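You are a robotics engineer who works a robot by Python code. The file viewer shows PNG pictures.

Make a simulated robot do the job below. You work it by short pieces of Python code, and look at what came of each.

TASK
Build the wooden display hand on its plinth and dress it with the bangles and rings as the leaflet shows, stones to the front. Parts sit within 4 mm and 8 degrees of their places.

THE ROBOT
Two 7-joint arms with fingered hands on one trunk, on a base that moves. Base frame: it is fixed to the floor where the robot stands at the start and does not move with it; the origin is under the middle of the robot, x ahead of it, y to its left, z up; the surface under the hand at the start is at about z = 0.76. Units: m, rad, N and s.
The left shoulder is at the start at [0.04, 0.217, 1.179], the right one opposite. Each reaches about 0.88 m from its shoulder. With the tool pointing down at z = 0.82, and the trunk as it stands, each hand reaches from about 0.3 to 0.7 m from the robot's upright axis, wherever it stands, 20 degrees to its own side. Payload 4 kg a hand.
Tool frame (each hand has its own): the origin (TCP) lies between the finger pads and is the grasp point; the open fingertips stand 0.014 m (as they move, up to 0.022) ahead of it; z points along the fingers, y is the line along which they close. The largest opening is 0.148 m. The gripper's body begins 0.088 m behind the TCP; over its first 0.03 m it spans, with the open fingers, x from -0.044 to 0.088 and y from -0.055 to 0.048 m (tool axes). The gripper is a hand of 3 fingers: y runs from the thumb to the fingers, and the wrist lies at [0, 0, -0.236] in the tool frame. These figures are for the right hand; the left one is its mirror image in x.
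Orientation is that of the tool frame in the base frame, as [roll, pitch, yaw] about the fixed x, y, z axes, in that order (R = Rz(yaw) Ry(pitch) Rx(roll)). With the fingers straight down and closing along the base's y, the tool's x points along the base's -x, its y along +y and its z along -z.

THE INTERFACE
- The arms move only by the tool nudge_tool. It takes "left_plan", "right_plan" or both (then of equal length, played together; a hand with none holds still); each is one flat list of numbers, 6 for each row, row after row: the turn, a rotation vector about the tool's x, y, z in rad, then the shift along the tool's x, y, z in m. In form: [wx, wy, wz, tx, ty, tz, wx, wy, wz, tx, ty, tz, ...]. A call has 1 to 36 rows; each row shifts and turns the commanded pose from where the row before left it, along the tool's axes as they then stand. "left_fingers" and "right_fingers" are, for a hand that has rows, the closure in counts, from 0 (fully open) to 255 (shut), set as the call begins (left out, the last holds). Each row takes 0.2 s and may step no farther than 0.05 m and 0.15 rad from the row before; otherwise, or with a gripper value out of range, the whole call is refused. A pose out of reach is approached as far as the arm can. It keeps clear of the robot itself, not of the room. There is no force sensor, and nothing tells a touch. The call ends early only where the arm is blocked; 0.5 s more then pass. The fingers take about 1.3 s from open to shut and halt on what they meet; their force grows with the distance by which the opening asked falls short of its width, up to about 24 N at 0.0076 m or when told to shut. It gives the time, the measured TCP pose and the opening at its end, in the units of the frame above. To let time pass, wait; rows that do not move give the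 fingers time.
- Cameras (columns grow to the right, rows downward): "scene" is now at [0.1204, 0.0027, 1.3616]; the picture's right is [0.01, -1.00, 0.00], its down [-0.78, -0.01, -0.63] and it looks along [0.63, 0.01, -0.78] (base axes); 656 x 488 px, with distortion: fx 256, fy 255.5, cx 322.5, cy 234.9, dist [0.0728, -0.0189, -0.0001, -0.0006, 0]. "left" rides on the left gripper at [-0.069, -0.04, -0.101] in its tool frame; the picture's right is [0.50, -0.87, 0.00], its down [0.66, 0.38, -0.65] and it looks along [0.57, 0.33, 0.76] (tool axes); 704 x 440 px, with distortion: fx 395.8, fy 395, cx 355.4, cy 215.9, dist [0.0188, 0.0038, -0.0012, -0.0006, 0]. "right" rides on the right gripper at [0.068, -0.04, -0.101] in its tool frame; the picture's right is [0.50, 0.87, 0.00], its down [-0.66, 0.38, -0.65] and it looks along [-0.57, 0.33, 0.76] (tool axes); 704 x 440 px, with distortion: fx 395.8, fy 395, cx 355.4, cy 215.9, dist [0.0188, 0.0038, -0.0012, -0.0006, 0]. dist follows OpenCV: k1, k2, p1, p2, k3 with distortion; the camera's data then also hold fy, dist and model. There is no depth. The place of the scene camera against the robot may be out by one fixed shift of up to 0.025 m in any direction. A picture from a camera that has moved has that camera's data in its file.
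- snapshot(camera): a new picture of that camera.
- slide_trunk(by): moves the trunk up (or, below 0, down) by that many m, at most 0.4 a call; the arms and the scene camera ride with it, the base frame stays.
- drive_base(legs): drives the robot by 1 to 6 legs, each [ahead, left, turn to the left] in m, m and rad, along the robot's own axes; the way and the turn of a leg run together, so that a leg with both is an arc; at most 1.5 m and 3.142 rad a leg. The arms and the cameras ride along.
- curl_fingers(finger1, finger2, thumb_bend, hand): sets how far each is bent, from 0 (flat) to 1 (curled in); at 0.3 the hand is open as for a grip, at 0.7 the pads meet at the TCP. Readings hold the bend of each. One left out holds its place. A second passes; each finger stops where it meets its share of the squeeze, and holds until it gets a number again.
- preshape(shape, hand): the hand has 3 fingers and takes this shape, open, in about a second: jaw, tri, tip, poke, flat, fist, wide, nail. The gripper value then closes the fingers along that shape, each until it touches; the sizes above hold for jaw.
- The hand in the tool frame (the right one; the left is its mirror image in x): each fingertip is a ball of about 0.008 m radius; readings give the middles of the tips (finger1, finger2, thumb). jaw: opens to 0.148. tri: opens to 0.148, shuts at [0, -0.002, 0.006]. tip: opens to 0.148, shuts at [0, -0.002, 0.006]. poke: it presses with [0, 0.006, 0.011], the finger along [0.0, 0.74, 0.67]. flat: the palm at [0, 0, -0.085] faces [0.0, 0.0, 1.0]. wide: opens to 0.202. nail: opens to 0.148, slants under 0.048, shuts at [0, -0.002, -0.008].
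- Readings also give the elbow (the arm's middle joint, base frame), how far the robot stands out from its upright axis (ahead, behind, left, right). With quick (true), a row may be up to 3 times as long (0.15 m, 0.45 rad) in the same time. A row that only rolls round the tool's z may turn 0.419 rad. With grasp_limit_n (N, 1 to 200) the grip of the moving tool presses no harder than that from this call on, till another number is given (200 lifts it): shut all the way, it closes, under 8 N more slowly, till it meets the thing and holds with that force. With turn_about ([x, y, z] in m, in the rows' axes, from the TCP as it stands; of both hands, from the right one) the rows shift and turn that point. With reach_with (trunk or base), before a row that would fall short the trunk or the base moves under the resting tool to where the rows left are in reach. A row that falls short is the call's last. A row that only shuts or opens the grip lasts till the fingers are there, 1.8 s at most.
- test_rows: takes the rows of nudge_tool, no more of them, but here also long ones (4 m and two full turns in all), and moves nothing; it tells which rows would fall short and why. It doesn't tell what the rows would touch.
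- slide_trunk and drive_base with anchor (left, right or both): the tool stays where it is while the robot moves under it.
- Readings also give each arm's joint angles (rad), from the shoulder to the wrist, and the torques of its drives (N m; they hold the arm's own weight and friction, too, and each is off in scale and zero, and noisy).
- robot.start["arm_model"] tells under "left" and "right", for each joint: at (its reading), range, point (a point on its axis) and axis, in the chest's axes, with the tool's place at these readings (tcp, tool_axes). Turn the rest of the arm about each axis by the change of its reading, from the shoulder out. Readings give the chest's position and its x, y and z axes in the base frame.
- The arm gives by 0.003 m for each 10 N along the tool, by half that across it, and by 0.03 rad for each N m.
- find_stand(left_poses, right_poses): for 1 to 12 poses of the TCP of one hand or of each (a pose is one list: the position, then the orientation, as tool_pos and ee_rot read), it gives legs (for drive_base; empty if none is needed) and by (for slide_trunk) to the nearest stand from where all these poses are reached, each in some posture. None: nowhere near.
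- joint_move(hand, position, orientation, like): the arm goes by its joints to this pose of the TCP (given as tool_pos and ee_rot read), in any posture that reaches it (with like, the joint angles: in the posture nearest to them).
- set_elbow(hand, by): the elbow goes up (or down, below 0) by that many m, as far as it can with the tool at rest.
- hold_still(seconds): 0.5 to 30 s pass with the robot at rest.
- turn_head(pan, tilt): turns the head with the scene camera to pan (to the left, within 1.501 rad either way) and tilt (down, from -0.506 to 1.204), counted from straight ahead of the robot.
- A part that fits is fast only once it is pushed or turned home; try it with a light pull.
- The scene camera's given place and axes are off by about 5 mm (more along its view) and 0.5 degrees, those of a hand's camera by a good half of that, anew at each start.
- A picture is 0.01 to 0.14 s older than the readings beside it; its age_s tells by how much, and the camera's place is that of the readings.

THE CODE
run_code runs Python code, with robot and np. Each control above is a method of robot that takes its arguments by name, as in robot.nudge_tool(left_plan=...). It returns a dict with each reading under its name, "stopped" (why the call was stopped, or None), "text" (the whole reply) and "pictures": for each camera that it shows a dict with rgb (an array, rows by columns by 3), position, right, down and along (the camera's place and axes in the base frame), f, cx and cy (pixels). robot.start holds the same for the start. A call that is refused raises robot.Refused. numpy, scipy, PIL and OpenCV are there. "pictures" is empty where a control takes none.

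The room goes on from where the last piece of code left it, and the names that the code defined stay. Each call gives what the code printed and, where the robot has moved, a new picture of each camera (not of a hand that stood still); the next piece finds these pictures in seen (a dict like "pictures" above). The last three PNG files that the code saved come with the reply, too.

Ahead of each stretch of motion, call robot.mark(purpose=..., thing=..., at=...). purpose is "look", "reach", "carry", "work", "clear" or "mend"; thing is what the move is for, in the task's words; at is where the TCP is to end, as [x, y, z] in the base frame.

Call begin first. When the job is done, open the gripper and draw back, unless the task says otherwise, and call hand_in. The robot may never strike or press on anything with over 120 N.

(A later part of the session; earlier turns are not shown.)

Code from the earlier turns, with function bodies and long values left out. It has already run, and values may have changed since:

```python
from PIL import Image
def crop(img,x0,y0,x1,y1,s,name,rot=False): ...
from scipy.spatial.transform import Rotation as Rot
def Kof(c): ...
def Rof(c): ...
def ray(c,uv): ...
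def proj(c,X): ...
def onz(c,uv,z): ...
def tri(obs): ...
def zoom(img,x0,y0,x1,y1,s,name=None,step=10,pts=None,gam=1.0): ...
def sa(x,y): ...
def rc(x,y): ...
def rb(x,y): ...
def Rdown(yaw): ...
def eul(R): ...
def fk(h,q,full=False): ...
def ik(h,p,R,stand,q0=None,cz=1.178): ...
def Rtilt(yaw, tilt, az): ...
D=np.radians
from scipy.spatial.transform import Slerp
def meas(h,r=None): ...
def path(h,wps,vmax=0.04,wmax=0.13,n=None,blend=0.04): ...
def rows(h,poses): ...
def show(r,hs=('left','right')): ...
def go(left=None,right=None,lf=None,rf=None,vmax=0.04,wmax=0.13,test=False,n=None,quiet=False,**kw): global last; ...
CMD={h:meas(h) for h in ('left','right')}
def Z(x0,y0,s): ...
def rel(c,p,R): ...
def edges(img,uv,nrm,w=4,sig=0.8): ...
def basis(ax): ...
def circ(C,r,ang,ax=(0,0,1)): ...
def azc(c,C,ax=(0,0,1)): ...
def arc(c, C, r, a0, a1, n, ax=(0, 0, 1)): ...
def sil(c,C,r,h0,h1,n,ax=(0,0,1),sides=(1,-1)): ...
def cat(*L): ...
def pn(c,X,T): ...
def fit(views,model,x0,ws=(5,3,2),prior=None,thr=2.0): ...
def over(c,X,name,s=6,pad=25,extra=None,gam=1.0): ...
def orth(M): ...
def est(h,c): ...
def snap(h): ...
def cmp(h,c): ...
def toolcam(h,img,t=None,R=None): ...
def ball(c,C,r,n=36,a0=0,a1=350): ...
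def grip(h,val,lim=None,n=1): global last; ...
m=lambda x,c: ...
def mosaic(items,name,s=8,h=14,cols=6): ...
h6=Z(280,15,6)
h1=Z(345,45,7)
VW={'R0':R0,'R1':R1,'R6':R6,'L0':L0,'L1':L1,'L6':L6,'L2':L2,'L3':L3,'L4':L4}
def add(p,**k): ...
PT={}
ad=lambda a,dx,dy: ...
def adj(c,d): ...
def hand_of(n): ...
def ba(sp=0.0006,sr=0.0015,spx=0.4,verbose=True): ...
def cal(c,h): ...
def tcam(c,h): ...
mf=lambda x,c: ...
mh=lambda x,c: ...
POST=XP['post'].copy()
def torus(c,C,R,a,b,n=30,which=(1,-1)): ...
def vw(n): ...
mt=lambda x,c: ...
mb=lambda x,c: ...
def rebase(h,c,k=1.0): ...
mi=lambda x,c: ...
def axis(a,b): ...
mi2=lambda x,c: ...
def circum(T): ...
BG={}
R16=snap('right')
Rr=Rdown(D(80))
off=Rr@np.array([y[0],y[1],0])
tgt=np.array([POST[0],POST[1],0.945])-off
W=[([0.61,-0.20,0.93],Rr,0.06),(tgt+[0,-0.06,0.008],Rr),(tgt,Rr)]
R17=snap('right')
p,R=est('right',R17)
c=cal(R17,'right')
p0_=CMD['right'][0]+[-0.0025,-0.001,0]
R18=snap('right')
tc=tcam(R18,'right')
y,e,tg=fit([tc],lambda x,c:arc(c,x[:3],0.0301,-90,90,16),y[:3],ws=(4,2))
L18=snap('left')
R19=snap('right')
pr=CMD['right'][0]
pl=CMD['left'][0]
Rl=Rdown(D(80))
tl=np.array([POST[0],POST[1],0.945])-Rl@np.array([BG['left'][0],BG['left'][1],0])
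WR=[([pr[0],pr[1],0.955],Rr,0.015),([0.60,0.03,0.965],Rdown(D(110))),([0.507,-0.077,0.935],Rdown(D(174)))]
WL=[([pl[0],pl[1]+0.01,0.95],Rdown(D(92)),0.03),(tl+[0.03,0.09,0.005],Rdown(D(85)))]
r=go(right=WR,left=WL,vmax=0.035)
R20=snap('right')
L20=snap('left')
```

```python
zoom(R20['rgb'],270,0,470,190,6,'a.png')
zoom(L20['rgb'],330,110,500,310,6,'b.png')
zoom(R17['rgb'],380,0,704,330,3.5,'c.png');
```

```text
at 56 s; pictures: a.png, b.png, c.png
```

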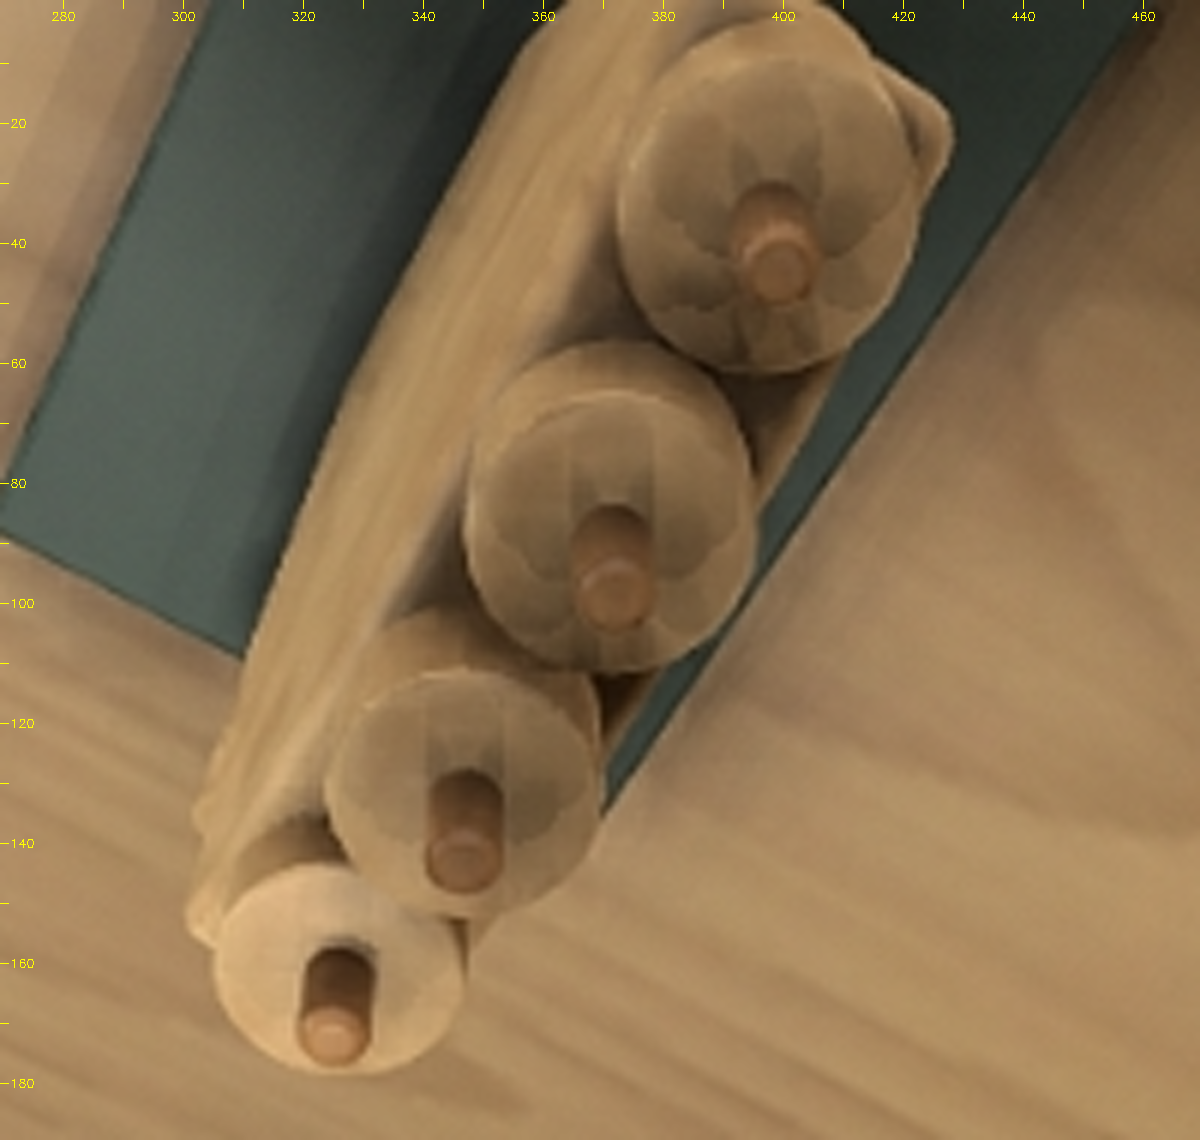

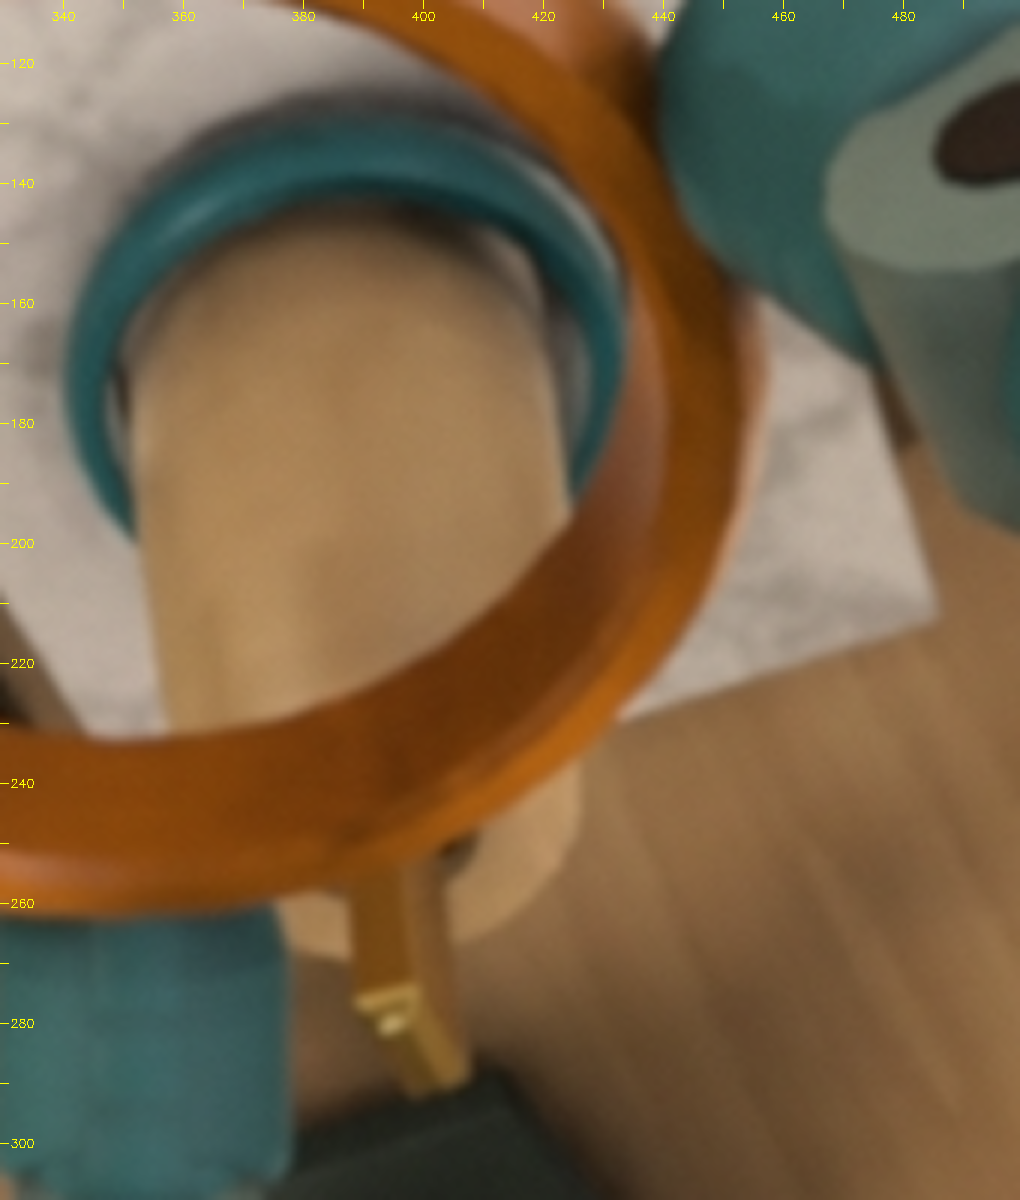

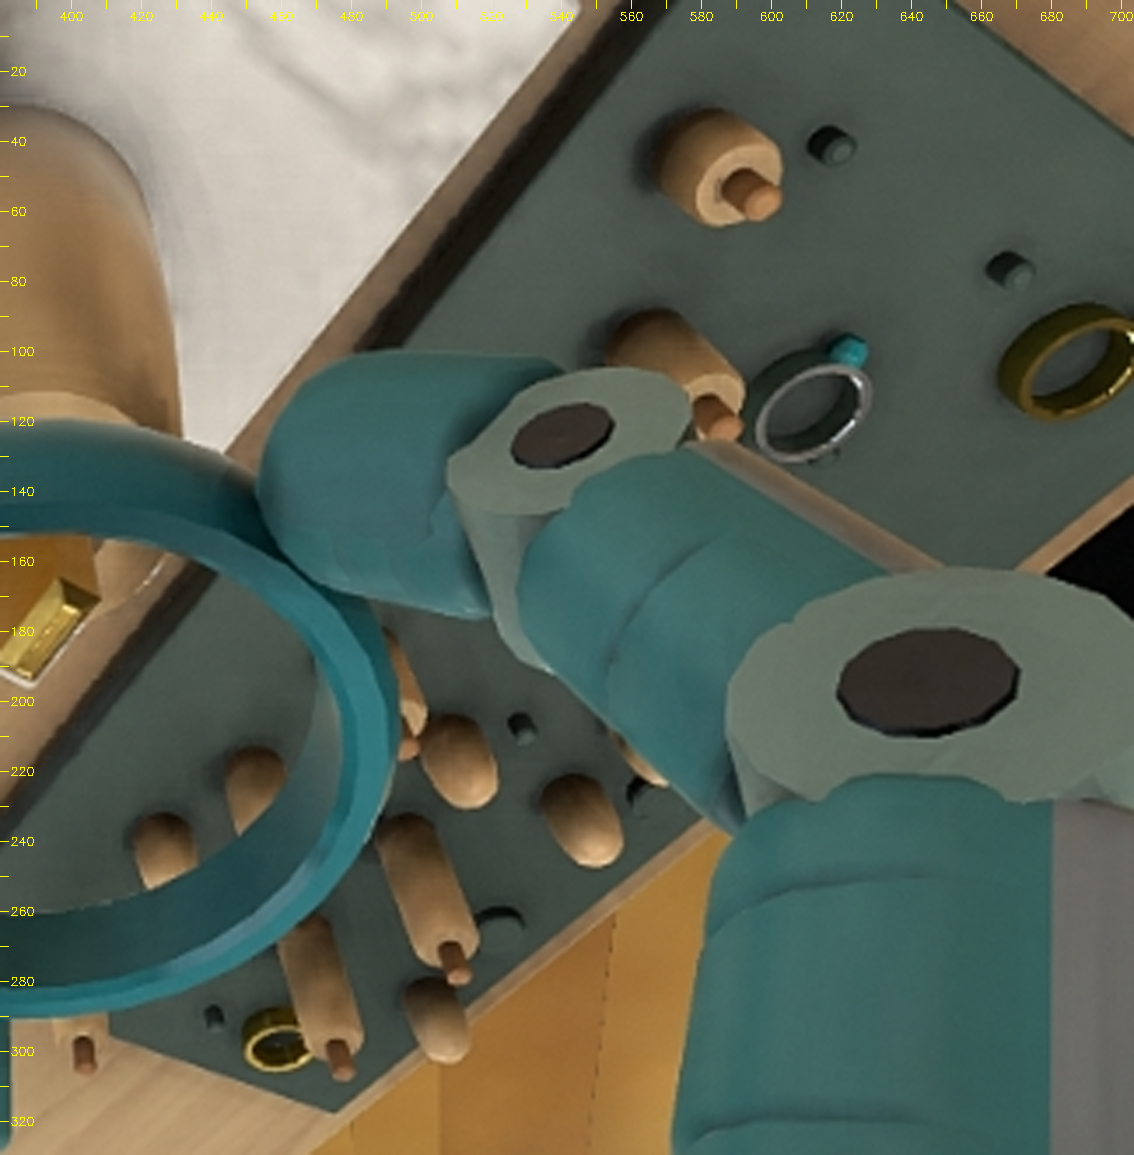

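```python
u20=Z(270,0,6); v20=Z(330,110,6); w17=Z(380,0,3.5)
VW.update(R17=R17,R20=R20,L20=L20)
add('pLit',R20=u20(783,269)); add('pRing',R20=u20(616,601)); add('pMid',R20=u20(462,866)); add('pIdx',R20=u20(332,1043))
add('post',L20=v20(414,1054),R17=(392.3,182.3)); add('plFR',L20=v20(938,617))
add('S',R17=w17(765,203)); add('M1',R17=w17(727,429)); add('L2',R17=w17(460,975)); add('L3',R17=w17(345,1072)); add('M4',R17=w17(86,1069)); add('trayNL',R17=w17(335,1114)); add('silver',R17=w17(814,414)); add('gold',R17=w17(283,1046)); add('plNL',R17=(388.5,196))
HE,DV,XP=ba()
for k in ('post','pIdx','pMid','pRing','pLit','pThumb','plNL','plNR','plFR','plFL'): print(k,XP[k])
# palm model: knuckle discs in a row
def kn(x,i): # x: cx,cy,yaw,pitch,z0..z3
    return np.array([x[0]+(i-1.5)*x[3]*np.cos(x[2]),x[1]+(i-1.5)*x[3]*np.sin(x[2]),x[4+i]])
def mk(x,c): return cat(*[arc(c,kn(x,i),x[8],-100,100,14) for i in range(4)],*[arc(c,kn(x,i),x[9],-70,70,5) for i in range(4)],*[sil(c,kn(x,i),x[9],0.002,0.005,2) for i in range(4)])
vs=[vw('R1'),vw('R6'),vw('R20'),vw('R0')]
x0=[0.507,-0.0768,D(-5.9),0.0222,0.8626,0.868,0.8634,0.8528,0.010,0.0027]
xk,e,tg=fit(vs,mk,x0,ws=(3,2,1.5));print(xk,np.degrees(xk[2]),e)
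over(vs[2],mk(xk,vs[2])[0],'a.png');over(vs[1],mk(xk,vs[1])[0],'b.png');
```

```text
cost 65.4775411657333 HE mm/mrad [ 2.1714  1.413  -1.2646  0.8277  2.0249  3.6932] [-0.5958 -3.9421 -0.0113  1.1805 -1.0969 -0.5445] sd [0.6653 1.1571 1.2995 1.6178 1.846  1.6604 0.4683 1.2078 1.2675 1.4256 1.3777 1.525 ]
R0 [ 0.5  0.  -0.5  0.7  0.6  1.2] rms 0.3 worst trayNR 0.8
R1 [ 0.1  0.2  0.4 -0.8 -0.3 -0. ] rms 0.17 worst plNRb 0.6
R6 [-0.1 -0.1  0.1  1.1  0.3 -0.1] rms 0.3 worst plNRb 1.1
L0 [ 0.3  0.1  0.  -0.3  0.6  0.4] rms 0.08 worst disc3 0.1
L1 [ 0.6  0.3 -0.4 -0.2  0.2  0.6] rms 0.38 worst trayFL 1.4
L6 [-0.6  0.4  0.  -0.8 -1.6 -0.2] rms 0.29 worst plNR 0.5
L2 [ 0.3 -0.2 -0.1  0.3  0.3  0.1] rms 0.06 worst fore 0.1
L3 [ 0.   0.5 -0.  -0.4  0.   0. ] rms 0.04 worst fore 0.1
L4 [-0.3 -0.4  0.   0.3 -0.2  0. ] rms 0.04 worst fore 0.1
L12 [ 0.5 -0.1  0.1  0.5  1.6 -0.7] rms 0.2 worst trayFR 0.4
R17 [-0.7 -0.  -0.1 -1.2 -1.  -0.8] rms 0.25 worst plNL 0.5
R20 [ 0.  -0.4  0.1  0.4  0.2 -0.3] rms 0.11 worst pLit 0.2
L20 [-0.6 -0.4  0.1  0.5 -0.7  0.2] rms 0.11 worst post 0.2
post [0.6377 0.1364 0.9125]
pIdx [ 0.4734 -0.074   0.8708]
pMid [ 0.4956 -0.0763  0.8757]
pRing [ 0.5176 -0.0787  0.8717]
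pLit [ 0.5397 -0.0811  0.8612]
pThumb [ 0.4515 -0.0721  0.8229]
plNL [0.593  0.2257 0.7941]
plNR [0.5643 0.068  0.7941]
plFR [0.6823 0.0472 0.7936]
plFL [0.7116 0.2047 0.7946]
[ 0.5069 -0.0774 -0.104   0.0221  0.8613  0.8664  0.8622  0.8524  0.0107  0.0029] -5.957602966100717 0.20952373846667827
at 56 s; pictures: a.png, b.png
```

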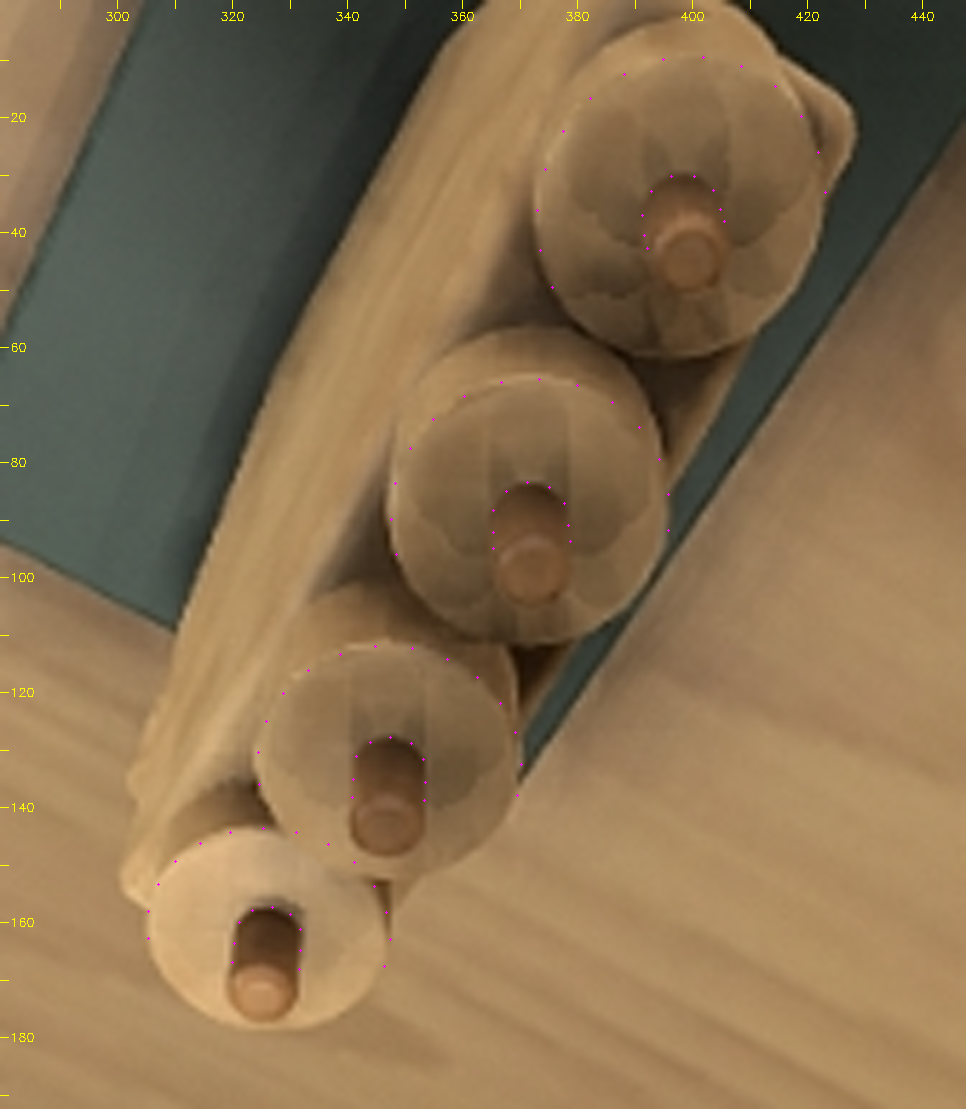

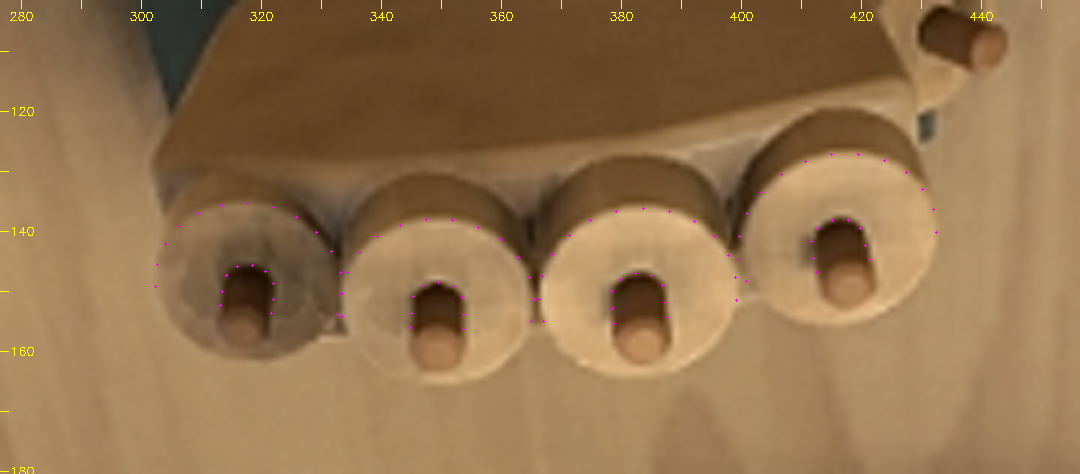

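```python
PC=np.array([xk[0],xk[1],xk[5]]); pe=np.array([np.cos(xk[2]),np.sin(xk[2]),0]); pnn=np.array([-pe[1],pe[0],0])
def palmco(X): d=np.array(X)-PC; return np.array([d@pe,d@pnn,d[2]])*1e3
def onpl(c,uv,p0,n): d=ray(c,uv); return c['position']+d*((p0-c['position'])@n)/(d@n)
c=vw('R6')
for t in (0.012,0.013,0.014):
    print(t,[np.round(palmco(onpl(c,h6(*q),PC-t*pnn,pnn))[[0,2]],1).tolist() for q in [(350,412),(650,368),(205,540),(807,440),(135,680),(893,600)]])
add('stA',R0=(274,37),R1=h1(103,116),R6=h6(889,93)); add('stB',R0=(341,83),R1=h1(652,141),R6=h6(915,661)); add('stD',R0=(227,120.5),R1=h1(70,773),R6=h6(46,247))
for k in ('stA','stB','stD'): X,e=tri([(vw(v),uv) for v,uv in PT[k].items()]); print(k,X,palmco(X),e)
X,e=tri([(vw('R1'),h1(514,453)),(vw('R20'),u20(186,925))]);print('corner idx side A',palmco(X),e)
X,e=tri([(vw('R6'),h6(135,680)),(vw('R20'),u20(954,125))]);print('corner little side B',palmco(X),e)
def thax(a): return -np.sin(a)*pe+np.array([0,0,np.cos(a)])
def mth(x,c):
    C=PC+x[0]*pe+[0,0,x[1]]; a=thax(x[2])
    return cat(arc(c,C,x[3],-90,90,12,a),arc(c,C+a*0.008,0.0029,0,330,12,a))
vs=[vw('R1'),vw('R6'),vw('R0')]
xth,e,tg=fit(vs,mth,[-0.051,-0.051,D(30),0.0105],ws=(3,2,1.5));print(xth,np.degrees(xth[2]),e)
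over(vs[1],mth(xth,vs[1])[0],'a.png',s=12);
```

```text
0.012 [[19.6, -93.7], [-21.4, -91.9], [37.1, -60.1], [-39.0, -61.3], [42.5, -25.1], [-43.4, -16.7]]
0.013 [[19.3, -91.1], [-21.3, -89.4], [36.7, -57.8], [-38.8, -59.1], [42.0, -23.1], [-43.2, -14.8]]
0.014 [[19.0, -88.6], [-21.3, -86.9], [36.2, -55.5], [-38.6, -56.8], [41.6, -21.1], [-43.0, -12.9]]
stA [ 0.4483 -0.1113  0.7708] [-54.6888 -39.808  -95.5182] [[-0.3, -0.9], [0.3, 0.3], [-0.2, 0.5]]
stB [ 0.456  -0.0332  0.7715] [-55.1509  38.7165 -94.9062] [[0.2, 0.2], [-0.2, 0.1], [0.1, -0.2]]
stD [ 0.557  -0.1224  0.7709] [ 54.5869 -39.5753 -95.4703] [[-0.1, 0.0], [0.3, 0.1], [0.1, -0.4]]
corner idx side A [-43.0572  11.4455 -17.6873] [[-0.2, 0.0], [-0.3, -0.1]]
corner little side B [ 43.0765 -11.019  -27.1096] [[-0.2, -0.0], [-0.2, 0.1]]
[-0.0505 -0.0502  0.6982  0.0122] 40.00667893260322 0.5714244232945329
at 56 s; pictures: a.png
```

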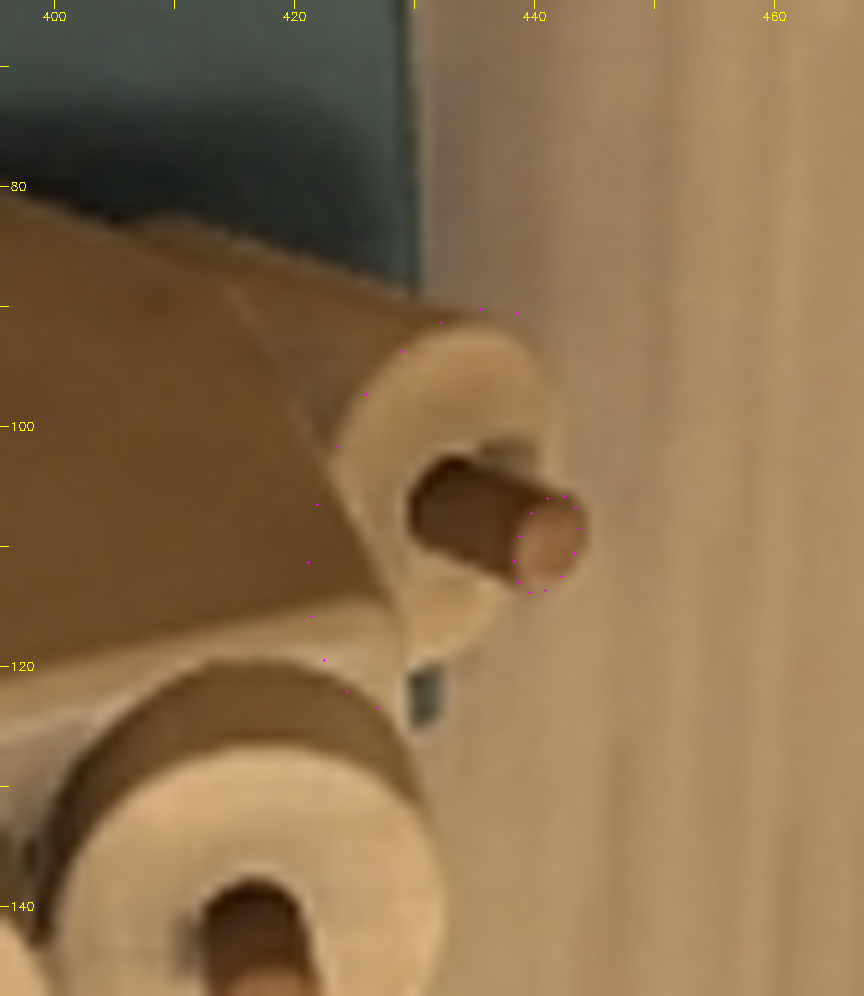

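```python
POST=XP['post'].copy()
tc=tcam(L20,'left'); y,e,tg=fit([tc],mi2,BG['left'],ws=(6,3,2)); print(y,e); BG['left']=y
rebase('left',L20,0.7); rebase('right',R20,0.7)
Rl=Rdown(D(80)); Rr=Rdown(xk[2]+np.pi)
tl=np.array([POST[0],POST[1],0.945])-Rl@np.array([y[0],y[1],0])
tr=PC+[0,0,-0.029]+Rr@np.array([0,0.0075,0])
WL=[(tl,Rl,0.012),([tl[0],tl[1],0.8305],Rl)]
WR=[(tr+[0,0,0.07],Rr,0.012),(tr,Rr)]
r=go(right=WR,left=WL,rf=135,vmax=0.02)
R21=snap('right');L21=snap('left');cmp('right',R21);cmp('left',L21)
```

```text
[ 0.001  -0.0004  0.0028 -0.0113  0.0022] 0.0894704656282837
left [0.6379 0.1378 0.8337] err mm [0.5 0.3 3.2] deg [0.03 0.15 0.25] w 0.0663 q [1.363, 0.253, -1.597, 1.337, -2.288, 1.74, 0.499]
right [ 0.5075 -0.0851  0.8363] err mm [ 1.4 -0.2 -1.1] deg [ 0.07 -0.18 -0.12] w 0.0702 q [1.58, 0.688, -1.967, 1.957, -2.133, 1.426, -0.682]
t 59.5 stopped None chest [0.0928, 0.1478, 1.1854]
right cam-tool [ 0.5075 -0.086   0.8368] vs cmd mm [ 1.4 -1.2 -0.5] deg [ 0.11 -0.1  -0.23]
left cam-tool [0.6369 0.1378 0.8313] vs cmd mm [-0.6  0.4  0.8] deg [-0.06  0.07  0.06]
at 60 s; pictures: scene, right, left
```

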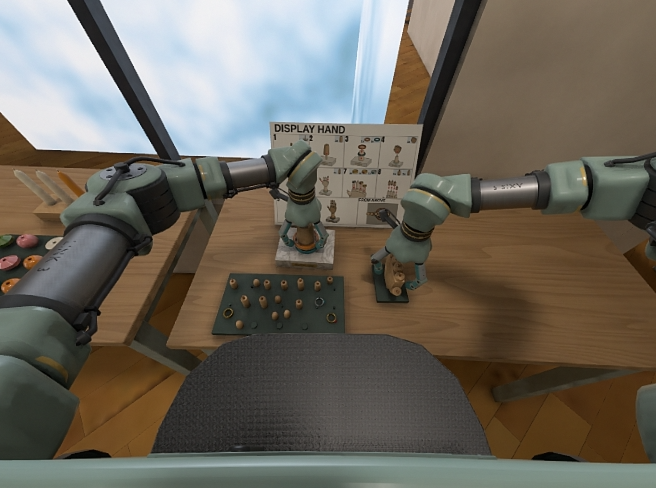

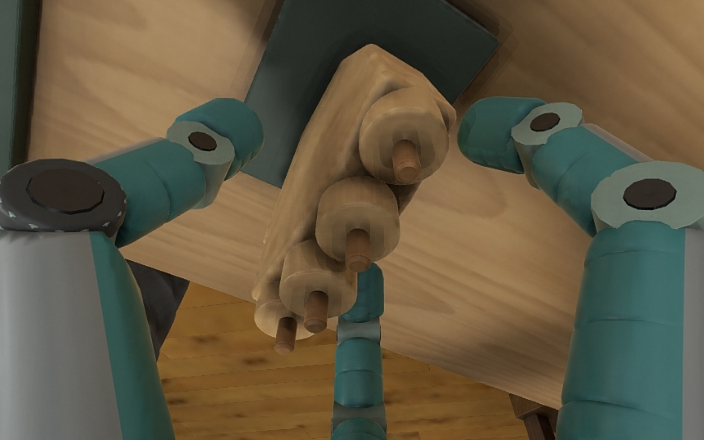

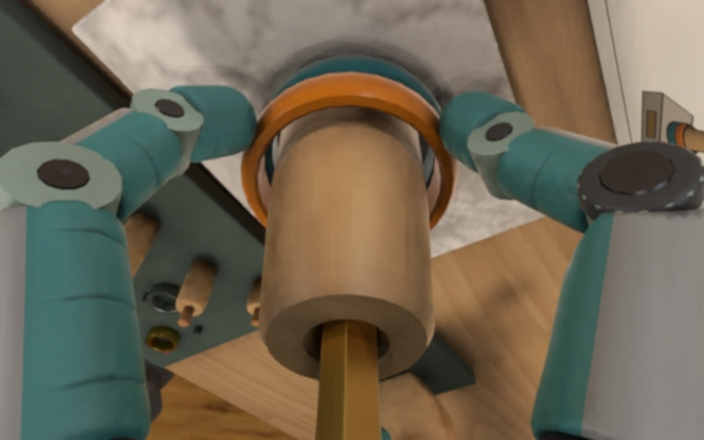

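```python
robot.mark(purpose='reach',thing='palm of the display hand',at=tr.tolist())
r=robot.nudge_tool(left_plan=[0.]*6,right_plan=[0.]*6,left_fingers=90,right_fingers=255,grasp_limit_n=14); last=r; show(r); print(r['right_fingertips'],r['right_bend'])
R22=snap('right');L22=snap('left');cmp('right',R22)
# rigid palm model: pose = centre of the knuckle row at the middle knuckle's face, axes e (to the little finger), n, up
KZ=np.array([-0.0051,0,-0.0042,-0.014]); PITCH=0.02205
def palmR(x,R0_): return Rot.from_rotvec(x[3:6]).as_matrix()@R0_
def kpos(C,R,i): return C+R@np.array([(i-1.5)*PITCH,0,KZ[i]])
def mpalm(R0_,which=range(4)):
    def m(x,c):
        R=palmR(x,R0_);a=R[:,2];L=[]
        for i in which:
            K=kpos(x[:3],R,i)
            L+=[arc(c,K,0.0106,-80,80,10,a),arc(c,K,0.00295,-70,70,5,a),sil(c,K,0.00295,0.002,0.006,3,a),arc(c,K+a*0.0085,0.0027,130,230,4,a)]
        return cat(*L)
    return m
p,R=est('right',R21); Rp=np.c_[pe,pnn,[0,0,1]]
Rp_t=R.T@Rp; x0=np.r_[R.T@(PC-p),0,0,0]
for c in (R21,R22):
    tc=tcam(c,'right'); xp,e,tg=fit([tc],mpalm(Rp_t),x0,ws=(8,4,2)); print(x0,xp,e)
    Rr_=palmR(xp,Rp_t); print(' foot in tool',xp[:3]+Rr_@[0,0,-0.0953],'axes',Rr_[:,0],Rr_[:,2])
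over(tc,mpalm(Rp_t)(xp,tc)[0],'a.png');
```

```text
left [0.6383 0.1371 0.8332] err mm [ 0.9 -0.4  2.7] deg [0.03 0.15 0.25] w 0.0957 q [1.363, 0.253, -1.597, 1.335, -2.286, 1.738, 0.497]
right [ 0.5075 -0.0853  0.8361] err mm [ 1.4 -0.4 -1.3] deg [ 0.07 -0.18 -0.12] w 0.0282 q [1.58, 0.688, -1.967, 1.957, -2.133, 1.426, -0.682]
t 62.5 stopped None chest [0.0928, 0.1476, 1.1854]
[[0.0112, 0.0102, 0.0019], [-0.0092, 0.0092, 0.0023], [0.0, -0.0249, 0.0062]] [0.68, 0.69, 0.62]
right cam-tool [ 0.5075 -0.0862  0.8366] vs cmd mm [ 1.4 -1.3 -0.7] deg [ 0.1  -0.09 -0.22]
[-0.0015 -0.0086 -0.0295  0.      0.      0.    ] [ 0.0004 -0.0075 -0.0317  0.014   0.0179 -0.0042] 0.5170649952262707
 foot in tool [ 0.0019 -0.0087  0.0636] axes [ 0.9998 -0.0081 -0.0165] [-0.0164  0.012  -0.9998]
[-0.0015 -0.0086 -0.0295  0.      0.      0.    ] [ 0.0009 -0.0102 -0.0324 -0.0317  0.0104 -0.0022] 0.5020636108351222
 foot in tool [ 0.0018 -0.007   0.0628] axes [ 0.9999 -0.0063 -0.0088] [-0.009  -0.0338 -0.9994]
at 62 s; pictures: scene, right, left, a.png
```

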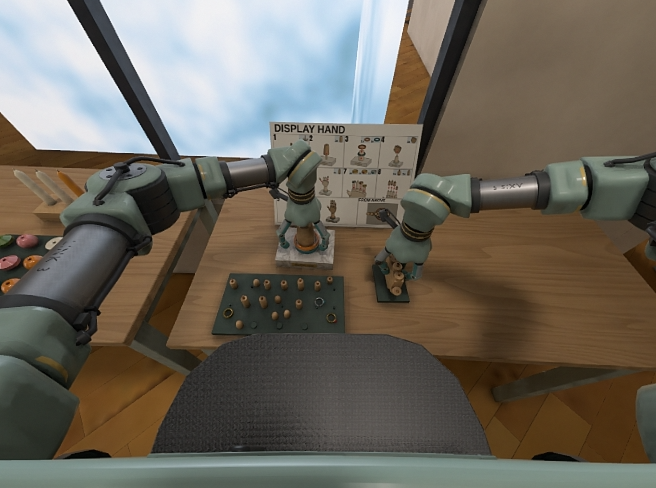

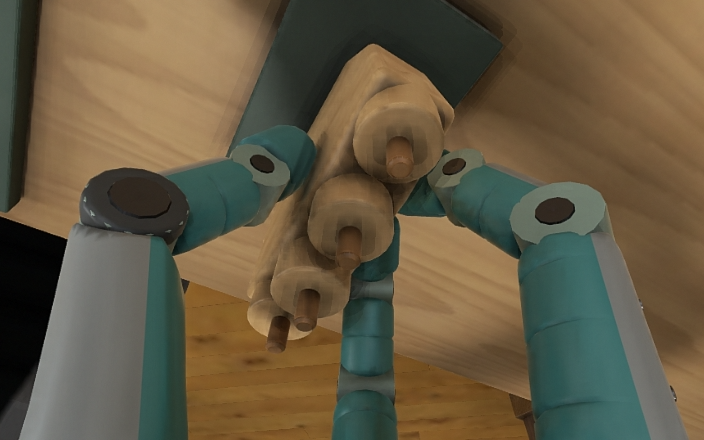

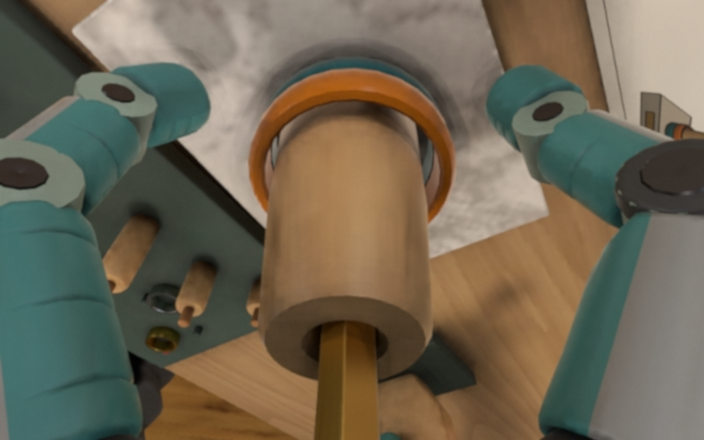

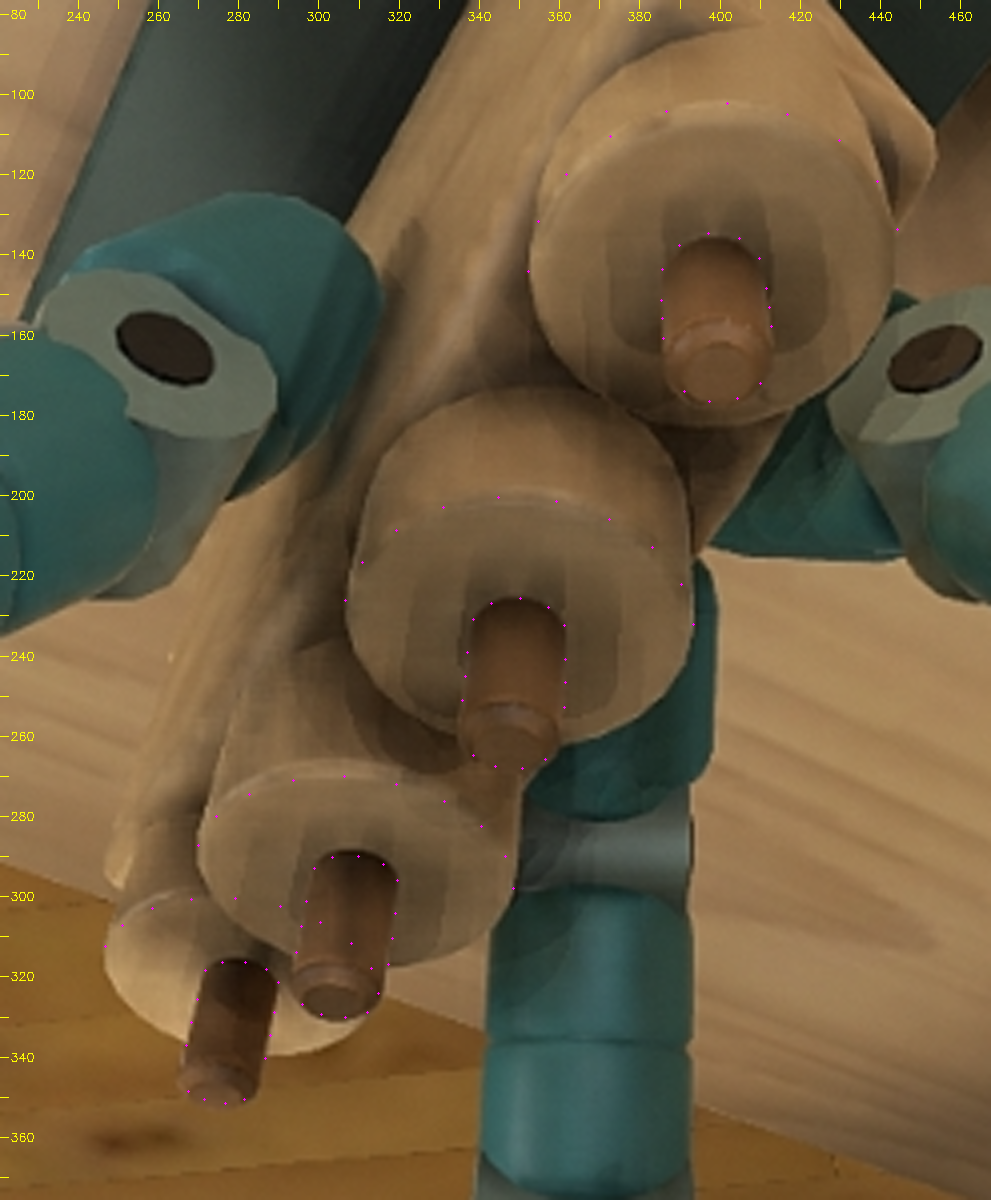

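```python
rebase('right',R22,0.7); rebase('left',L22,0.7)
pr,Rr0=CMD['right']; foot=np.array([0.001,-0.0085,0.063])
def align(Rw,a_t,a_w):
    a=Rw@(np.array(a_t)/np.linalg.norm(a_t)); b=np.array(a_w)/np.linalg.norm(a_w); v=np.cross(a,b); s=np.linalg.norm(v)
    return Rot.from_rotvec(v/max(s,1e-12)*np.arctan2(s,a@b)).as_matrix()@Rw
Rr1=align(Rr0,[0,-0.04,-1],[0,0,1]); p1=pr+Rr0@foot-Rr1@foot
pl=CMD['left'][0]
robot.mark(purpose='carry',thing='palm onto the post',at=[0.638,0.137,0.947])
WR=[(p1+[0,0,0.001],Rr1,0.001),(p1+[0,0,0.045],Rr1)]
WL=[([pl[0],pl[1],0.95],Rl,0.015),([0.66,0.20,0.97],Rl)]
r=go(right=WR,left=WL,n=11)
R23=snap('right');cmp('right',R23);print(r['right_fingertips'])
tc=tcam(R23,'right'); xp,e,tg=fit([tc],mpalm(Rp_t),xp,ws=(8,4,2)); print(xp,e)
Rr_=palmR(xp,Rp_t); print(' foot in tool',xp[:3]+Rr_@[0,0,-0.0953],'axes',Rr_[:,0],Rr_[:,2])
```

```text
left [0.6609 0.2019 0.9721] err mm [0.9 1.9 2.1] deg [-0.17  0.01 -0.32] w 0.0957 q [1.628, 0.403, -1.578, 1.412, -2.154, 1.941, 0.305]
right [ 0.5074 -0.0857  0.8814] err mm [ 0.6  2.5 -0.1] deg [-0.08  0.01  0.1 ] w 0.0295 q [1.669, 0.737, -1.923, 1.998, -2.042, 1.475, -0.745]
t 65.2 stopped None chest [0.0928, 0.1481, 1.1811]
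right cam-tool [ 0.5071 -0.0876  0.8826] vs cmd mm [0.2 0.6 1.1] deg [-0.14  0.09  0.14]
[[0.0123, 0.0089, 0.0032], [-0.0093, 0.0091, 0.0028], [0.0002, -0.026, 0.006]]
[ 0.0007 -0.0109 -0.0319 -0.0352  0.0119 -0.0112] 0.4035939378677294
 foot in tool [ 0.0018 -0.0073  0.0633] axes [ 0.9998 -0.0153 -0.0101] [-0.0107 -0.0372 -0.9993]
at 65 s; pictures: scene, right, left
```

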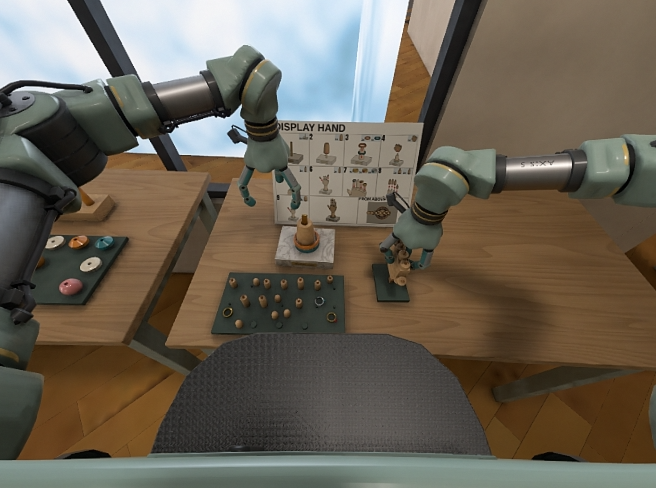

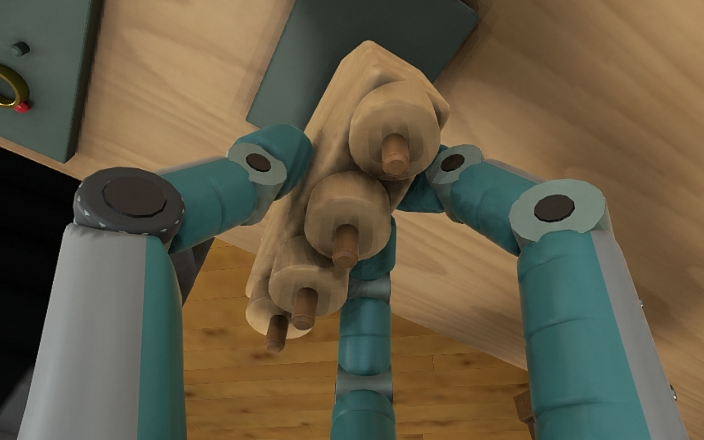

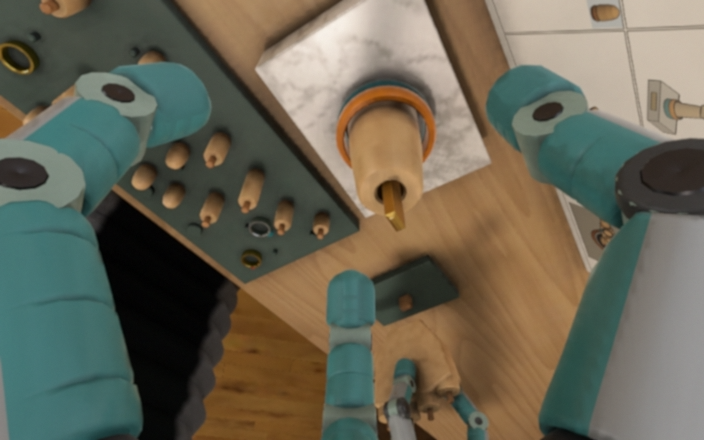

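```python
PY=np.arctan2(*((XP['plNL']-XP['plNR'])+(XP['plFL']-XP['plFR']))[[1,0]])-np.pi/2; print(np.degrees(PY))
U=np.array([np.cos(PY),np.sin(PY),0]); Vv=np.array([-U[1],U[0],0]); Zv=np.array([0,0,1.])
def frame(e,up):
    up=np.array(up,float)/np.linalg.norm(up); e=np.array(e,float); e=e-up*(e@up); e/=np.linalg.norm(e); return np.c_[e,np.cross(up,e),up]
Rp_w=frame(-Vv,Zv); Rp_h=frame([1,-0.012,0],[0,-0.044,-1]); foot=np.array([0.0008,-0.0075,0.064])
Rr2=Rp_w@Rp_h.T; tr=POST+[0,0,0.009]-Rr2@foot
rebase('right',R23,0.6)
pr=CMD['right'][0]
WR=[([0.53,-0.05,0.975],Slerp([0,1],Rot.from_matrix([CMD['right'][1],Rr2]))(0.35).as_matrix(),0.05),(tr+[-0.01,-0.03,0.015],Rr2,0.02),(tr,Rr2)]
WL=[([0.70,0.335,0.975],Rl,0.0),([0.70,0.336,0.975],Rl)]
go(right=WR,left=WL,test=True,vmax=0.03)
PL=path('left',[([0.70,0.335,0.975],Rl)],0.03); PR=path('right',WR,0.03)
def go2(PL,PR,lf=None,rf=None,dl=0,dr=0,**kw):
    global last
    PL=[CMD['left']]*dl+list(PL); PR=[CMD['right']]*dr+list(PR); n=max(len(PL),len(PR))
    PL+= [PL[-1]]*(n-len(PL)); PR+=[PR[-1]]*(n-len(PR))
    a=dict(left_plan=rows('left',PL),right_plan=rows('right',PR))
    if lf is not None:a['left_fingers']=int(lf)
    if rf is not None:a['right_fingers']=int(rf)
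    r=robot.nudge_tool(**a,**kw); last=r; CMD['left']=PL[-1];CMD['right']=PR[-1]; show(r)
    if r['stopped'] or 'short' in r['text']: print(r['text'])
    return r
r=go2(PL,PR)
R24=snap('right');L24=snap('left');cmp('right',R24);cmp('left',L24)
tc=tcam(R24,'right'); xp,e,tg=fit([tc],mpalm(Rp_t),xp,ws=(8,4,2)); print(xp,e)
p,R=est('right',R24); B=p+R@foot; print('foot',B,POST)
def box(B,Rw,hx,hy): return np.array([B+Rw@[sx*hx,sy*hy,0] for sx in(-1,0,1) for sy in (-1,0,1)])
X=np.vstack([box(B,R@Rp_h,0.02,0.0115),[POST]])
over(cal(L24,'left'),X,'a.png',s=9,pad=35); over(cal(R24,'right'),X,'b.png',s=6,pad=50);
```

```text
-10.42643764345356
16 every row is in reach
left fingertips at the last pose, as now bent (base frame): [[0.681, 0.388, 0.971], [0.664, 0.293, 0.971], [0.755, 0.326, 0.971]]
right fingertips at the last pose, as now bent (base frame): [[0.618, 0.13, 0.98], [0.621, 0.151, 0.98], [0.654, 0.135, 0.979]]
left [0.7011 0.3345 0.9759] err mm [ 1.1 -0.5  0.9] deg [-0.17  0.01 -0.27] w 0.0957 q [1.67, 0.621, -1.644, 1.319, -2.108, 1.913, 0.007]
right [0.6273 0.1403 0.985 ] err mm [-0.4  1.1 -0.1] deg [ 0.23 -0.02  0.1 ] w 0.0291 q [1.71, 0.049, -1.663, 1.29, -2.033, 1.826, 0.744]
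t 69.9 stopped None chest [0.0931, 0.1507, 1.1816]
right cam-tool [0.6275 0.1393 0.9861] vs cmd mm [-0.2  0.1  1. ] deg [0.14 0.08 0.17]
left cam-tool [0.7008 0.3354 0.9749] vs cmd mm [ 0.8  0.4 -0.1] deg [-0.13  0.04 -0.36]
[ 0.0009 -0.0109 -0.0324 -0.0255  0.0275 -0.0153] 0.4734611010952555
foot [0.6374 0.1367 0.9224] [0.6377 0.1364 0.9125]
at 70 s; pictures: scene, right, left, a.png, b.png
```

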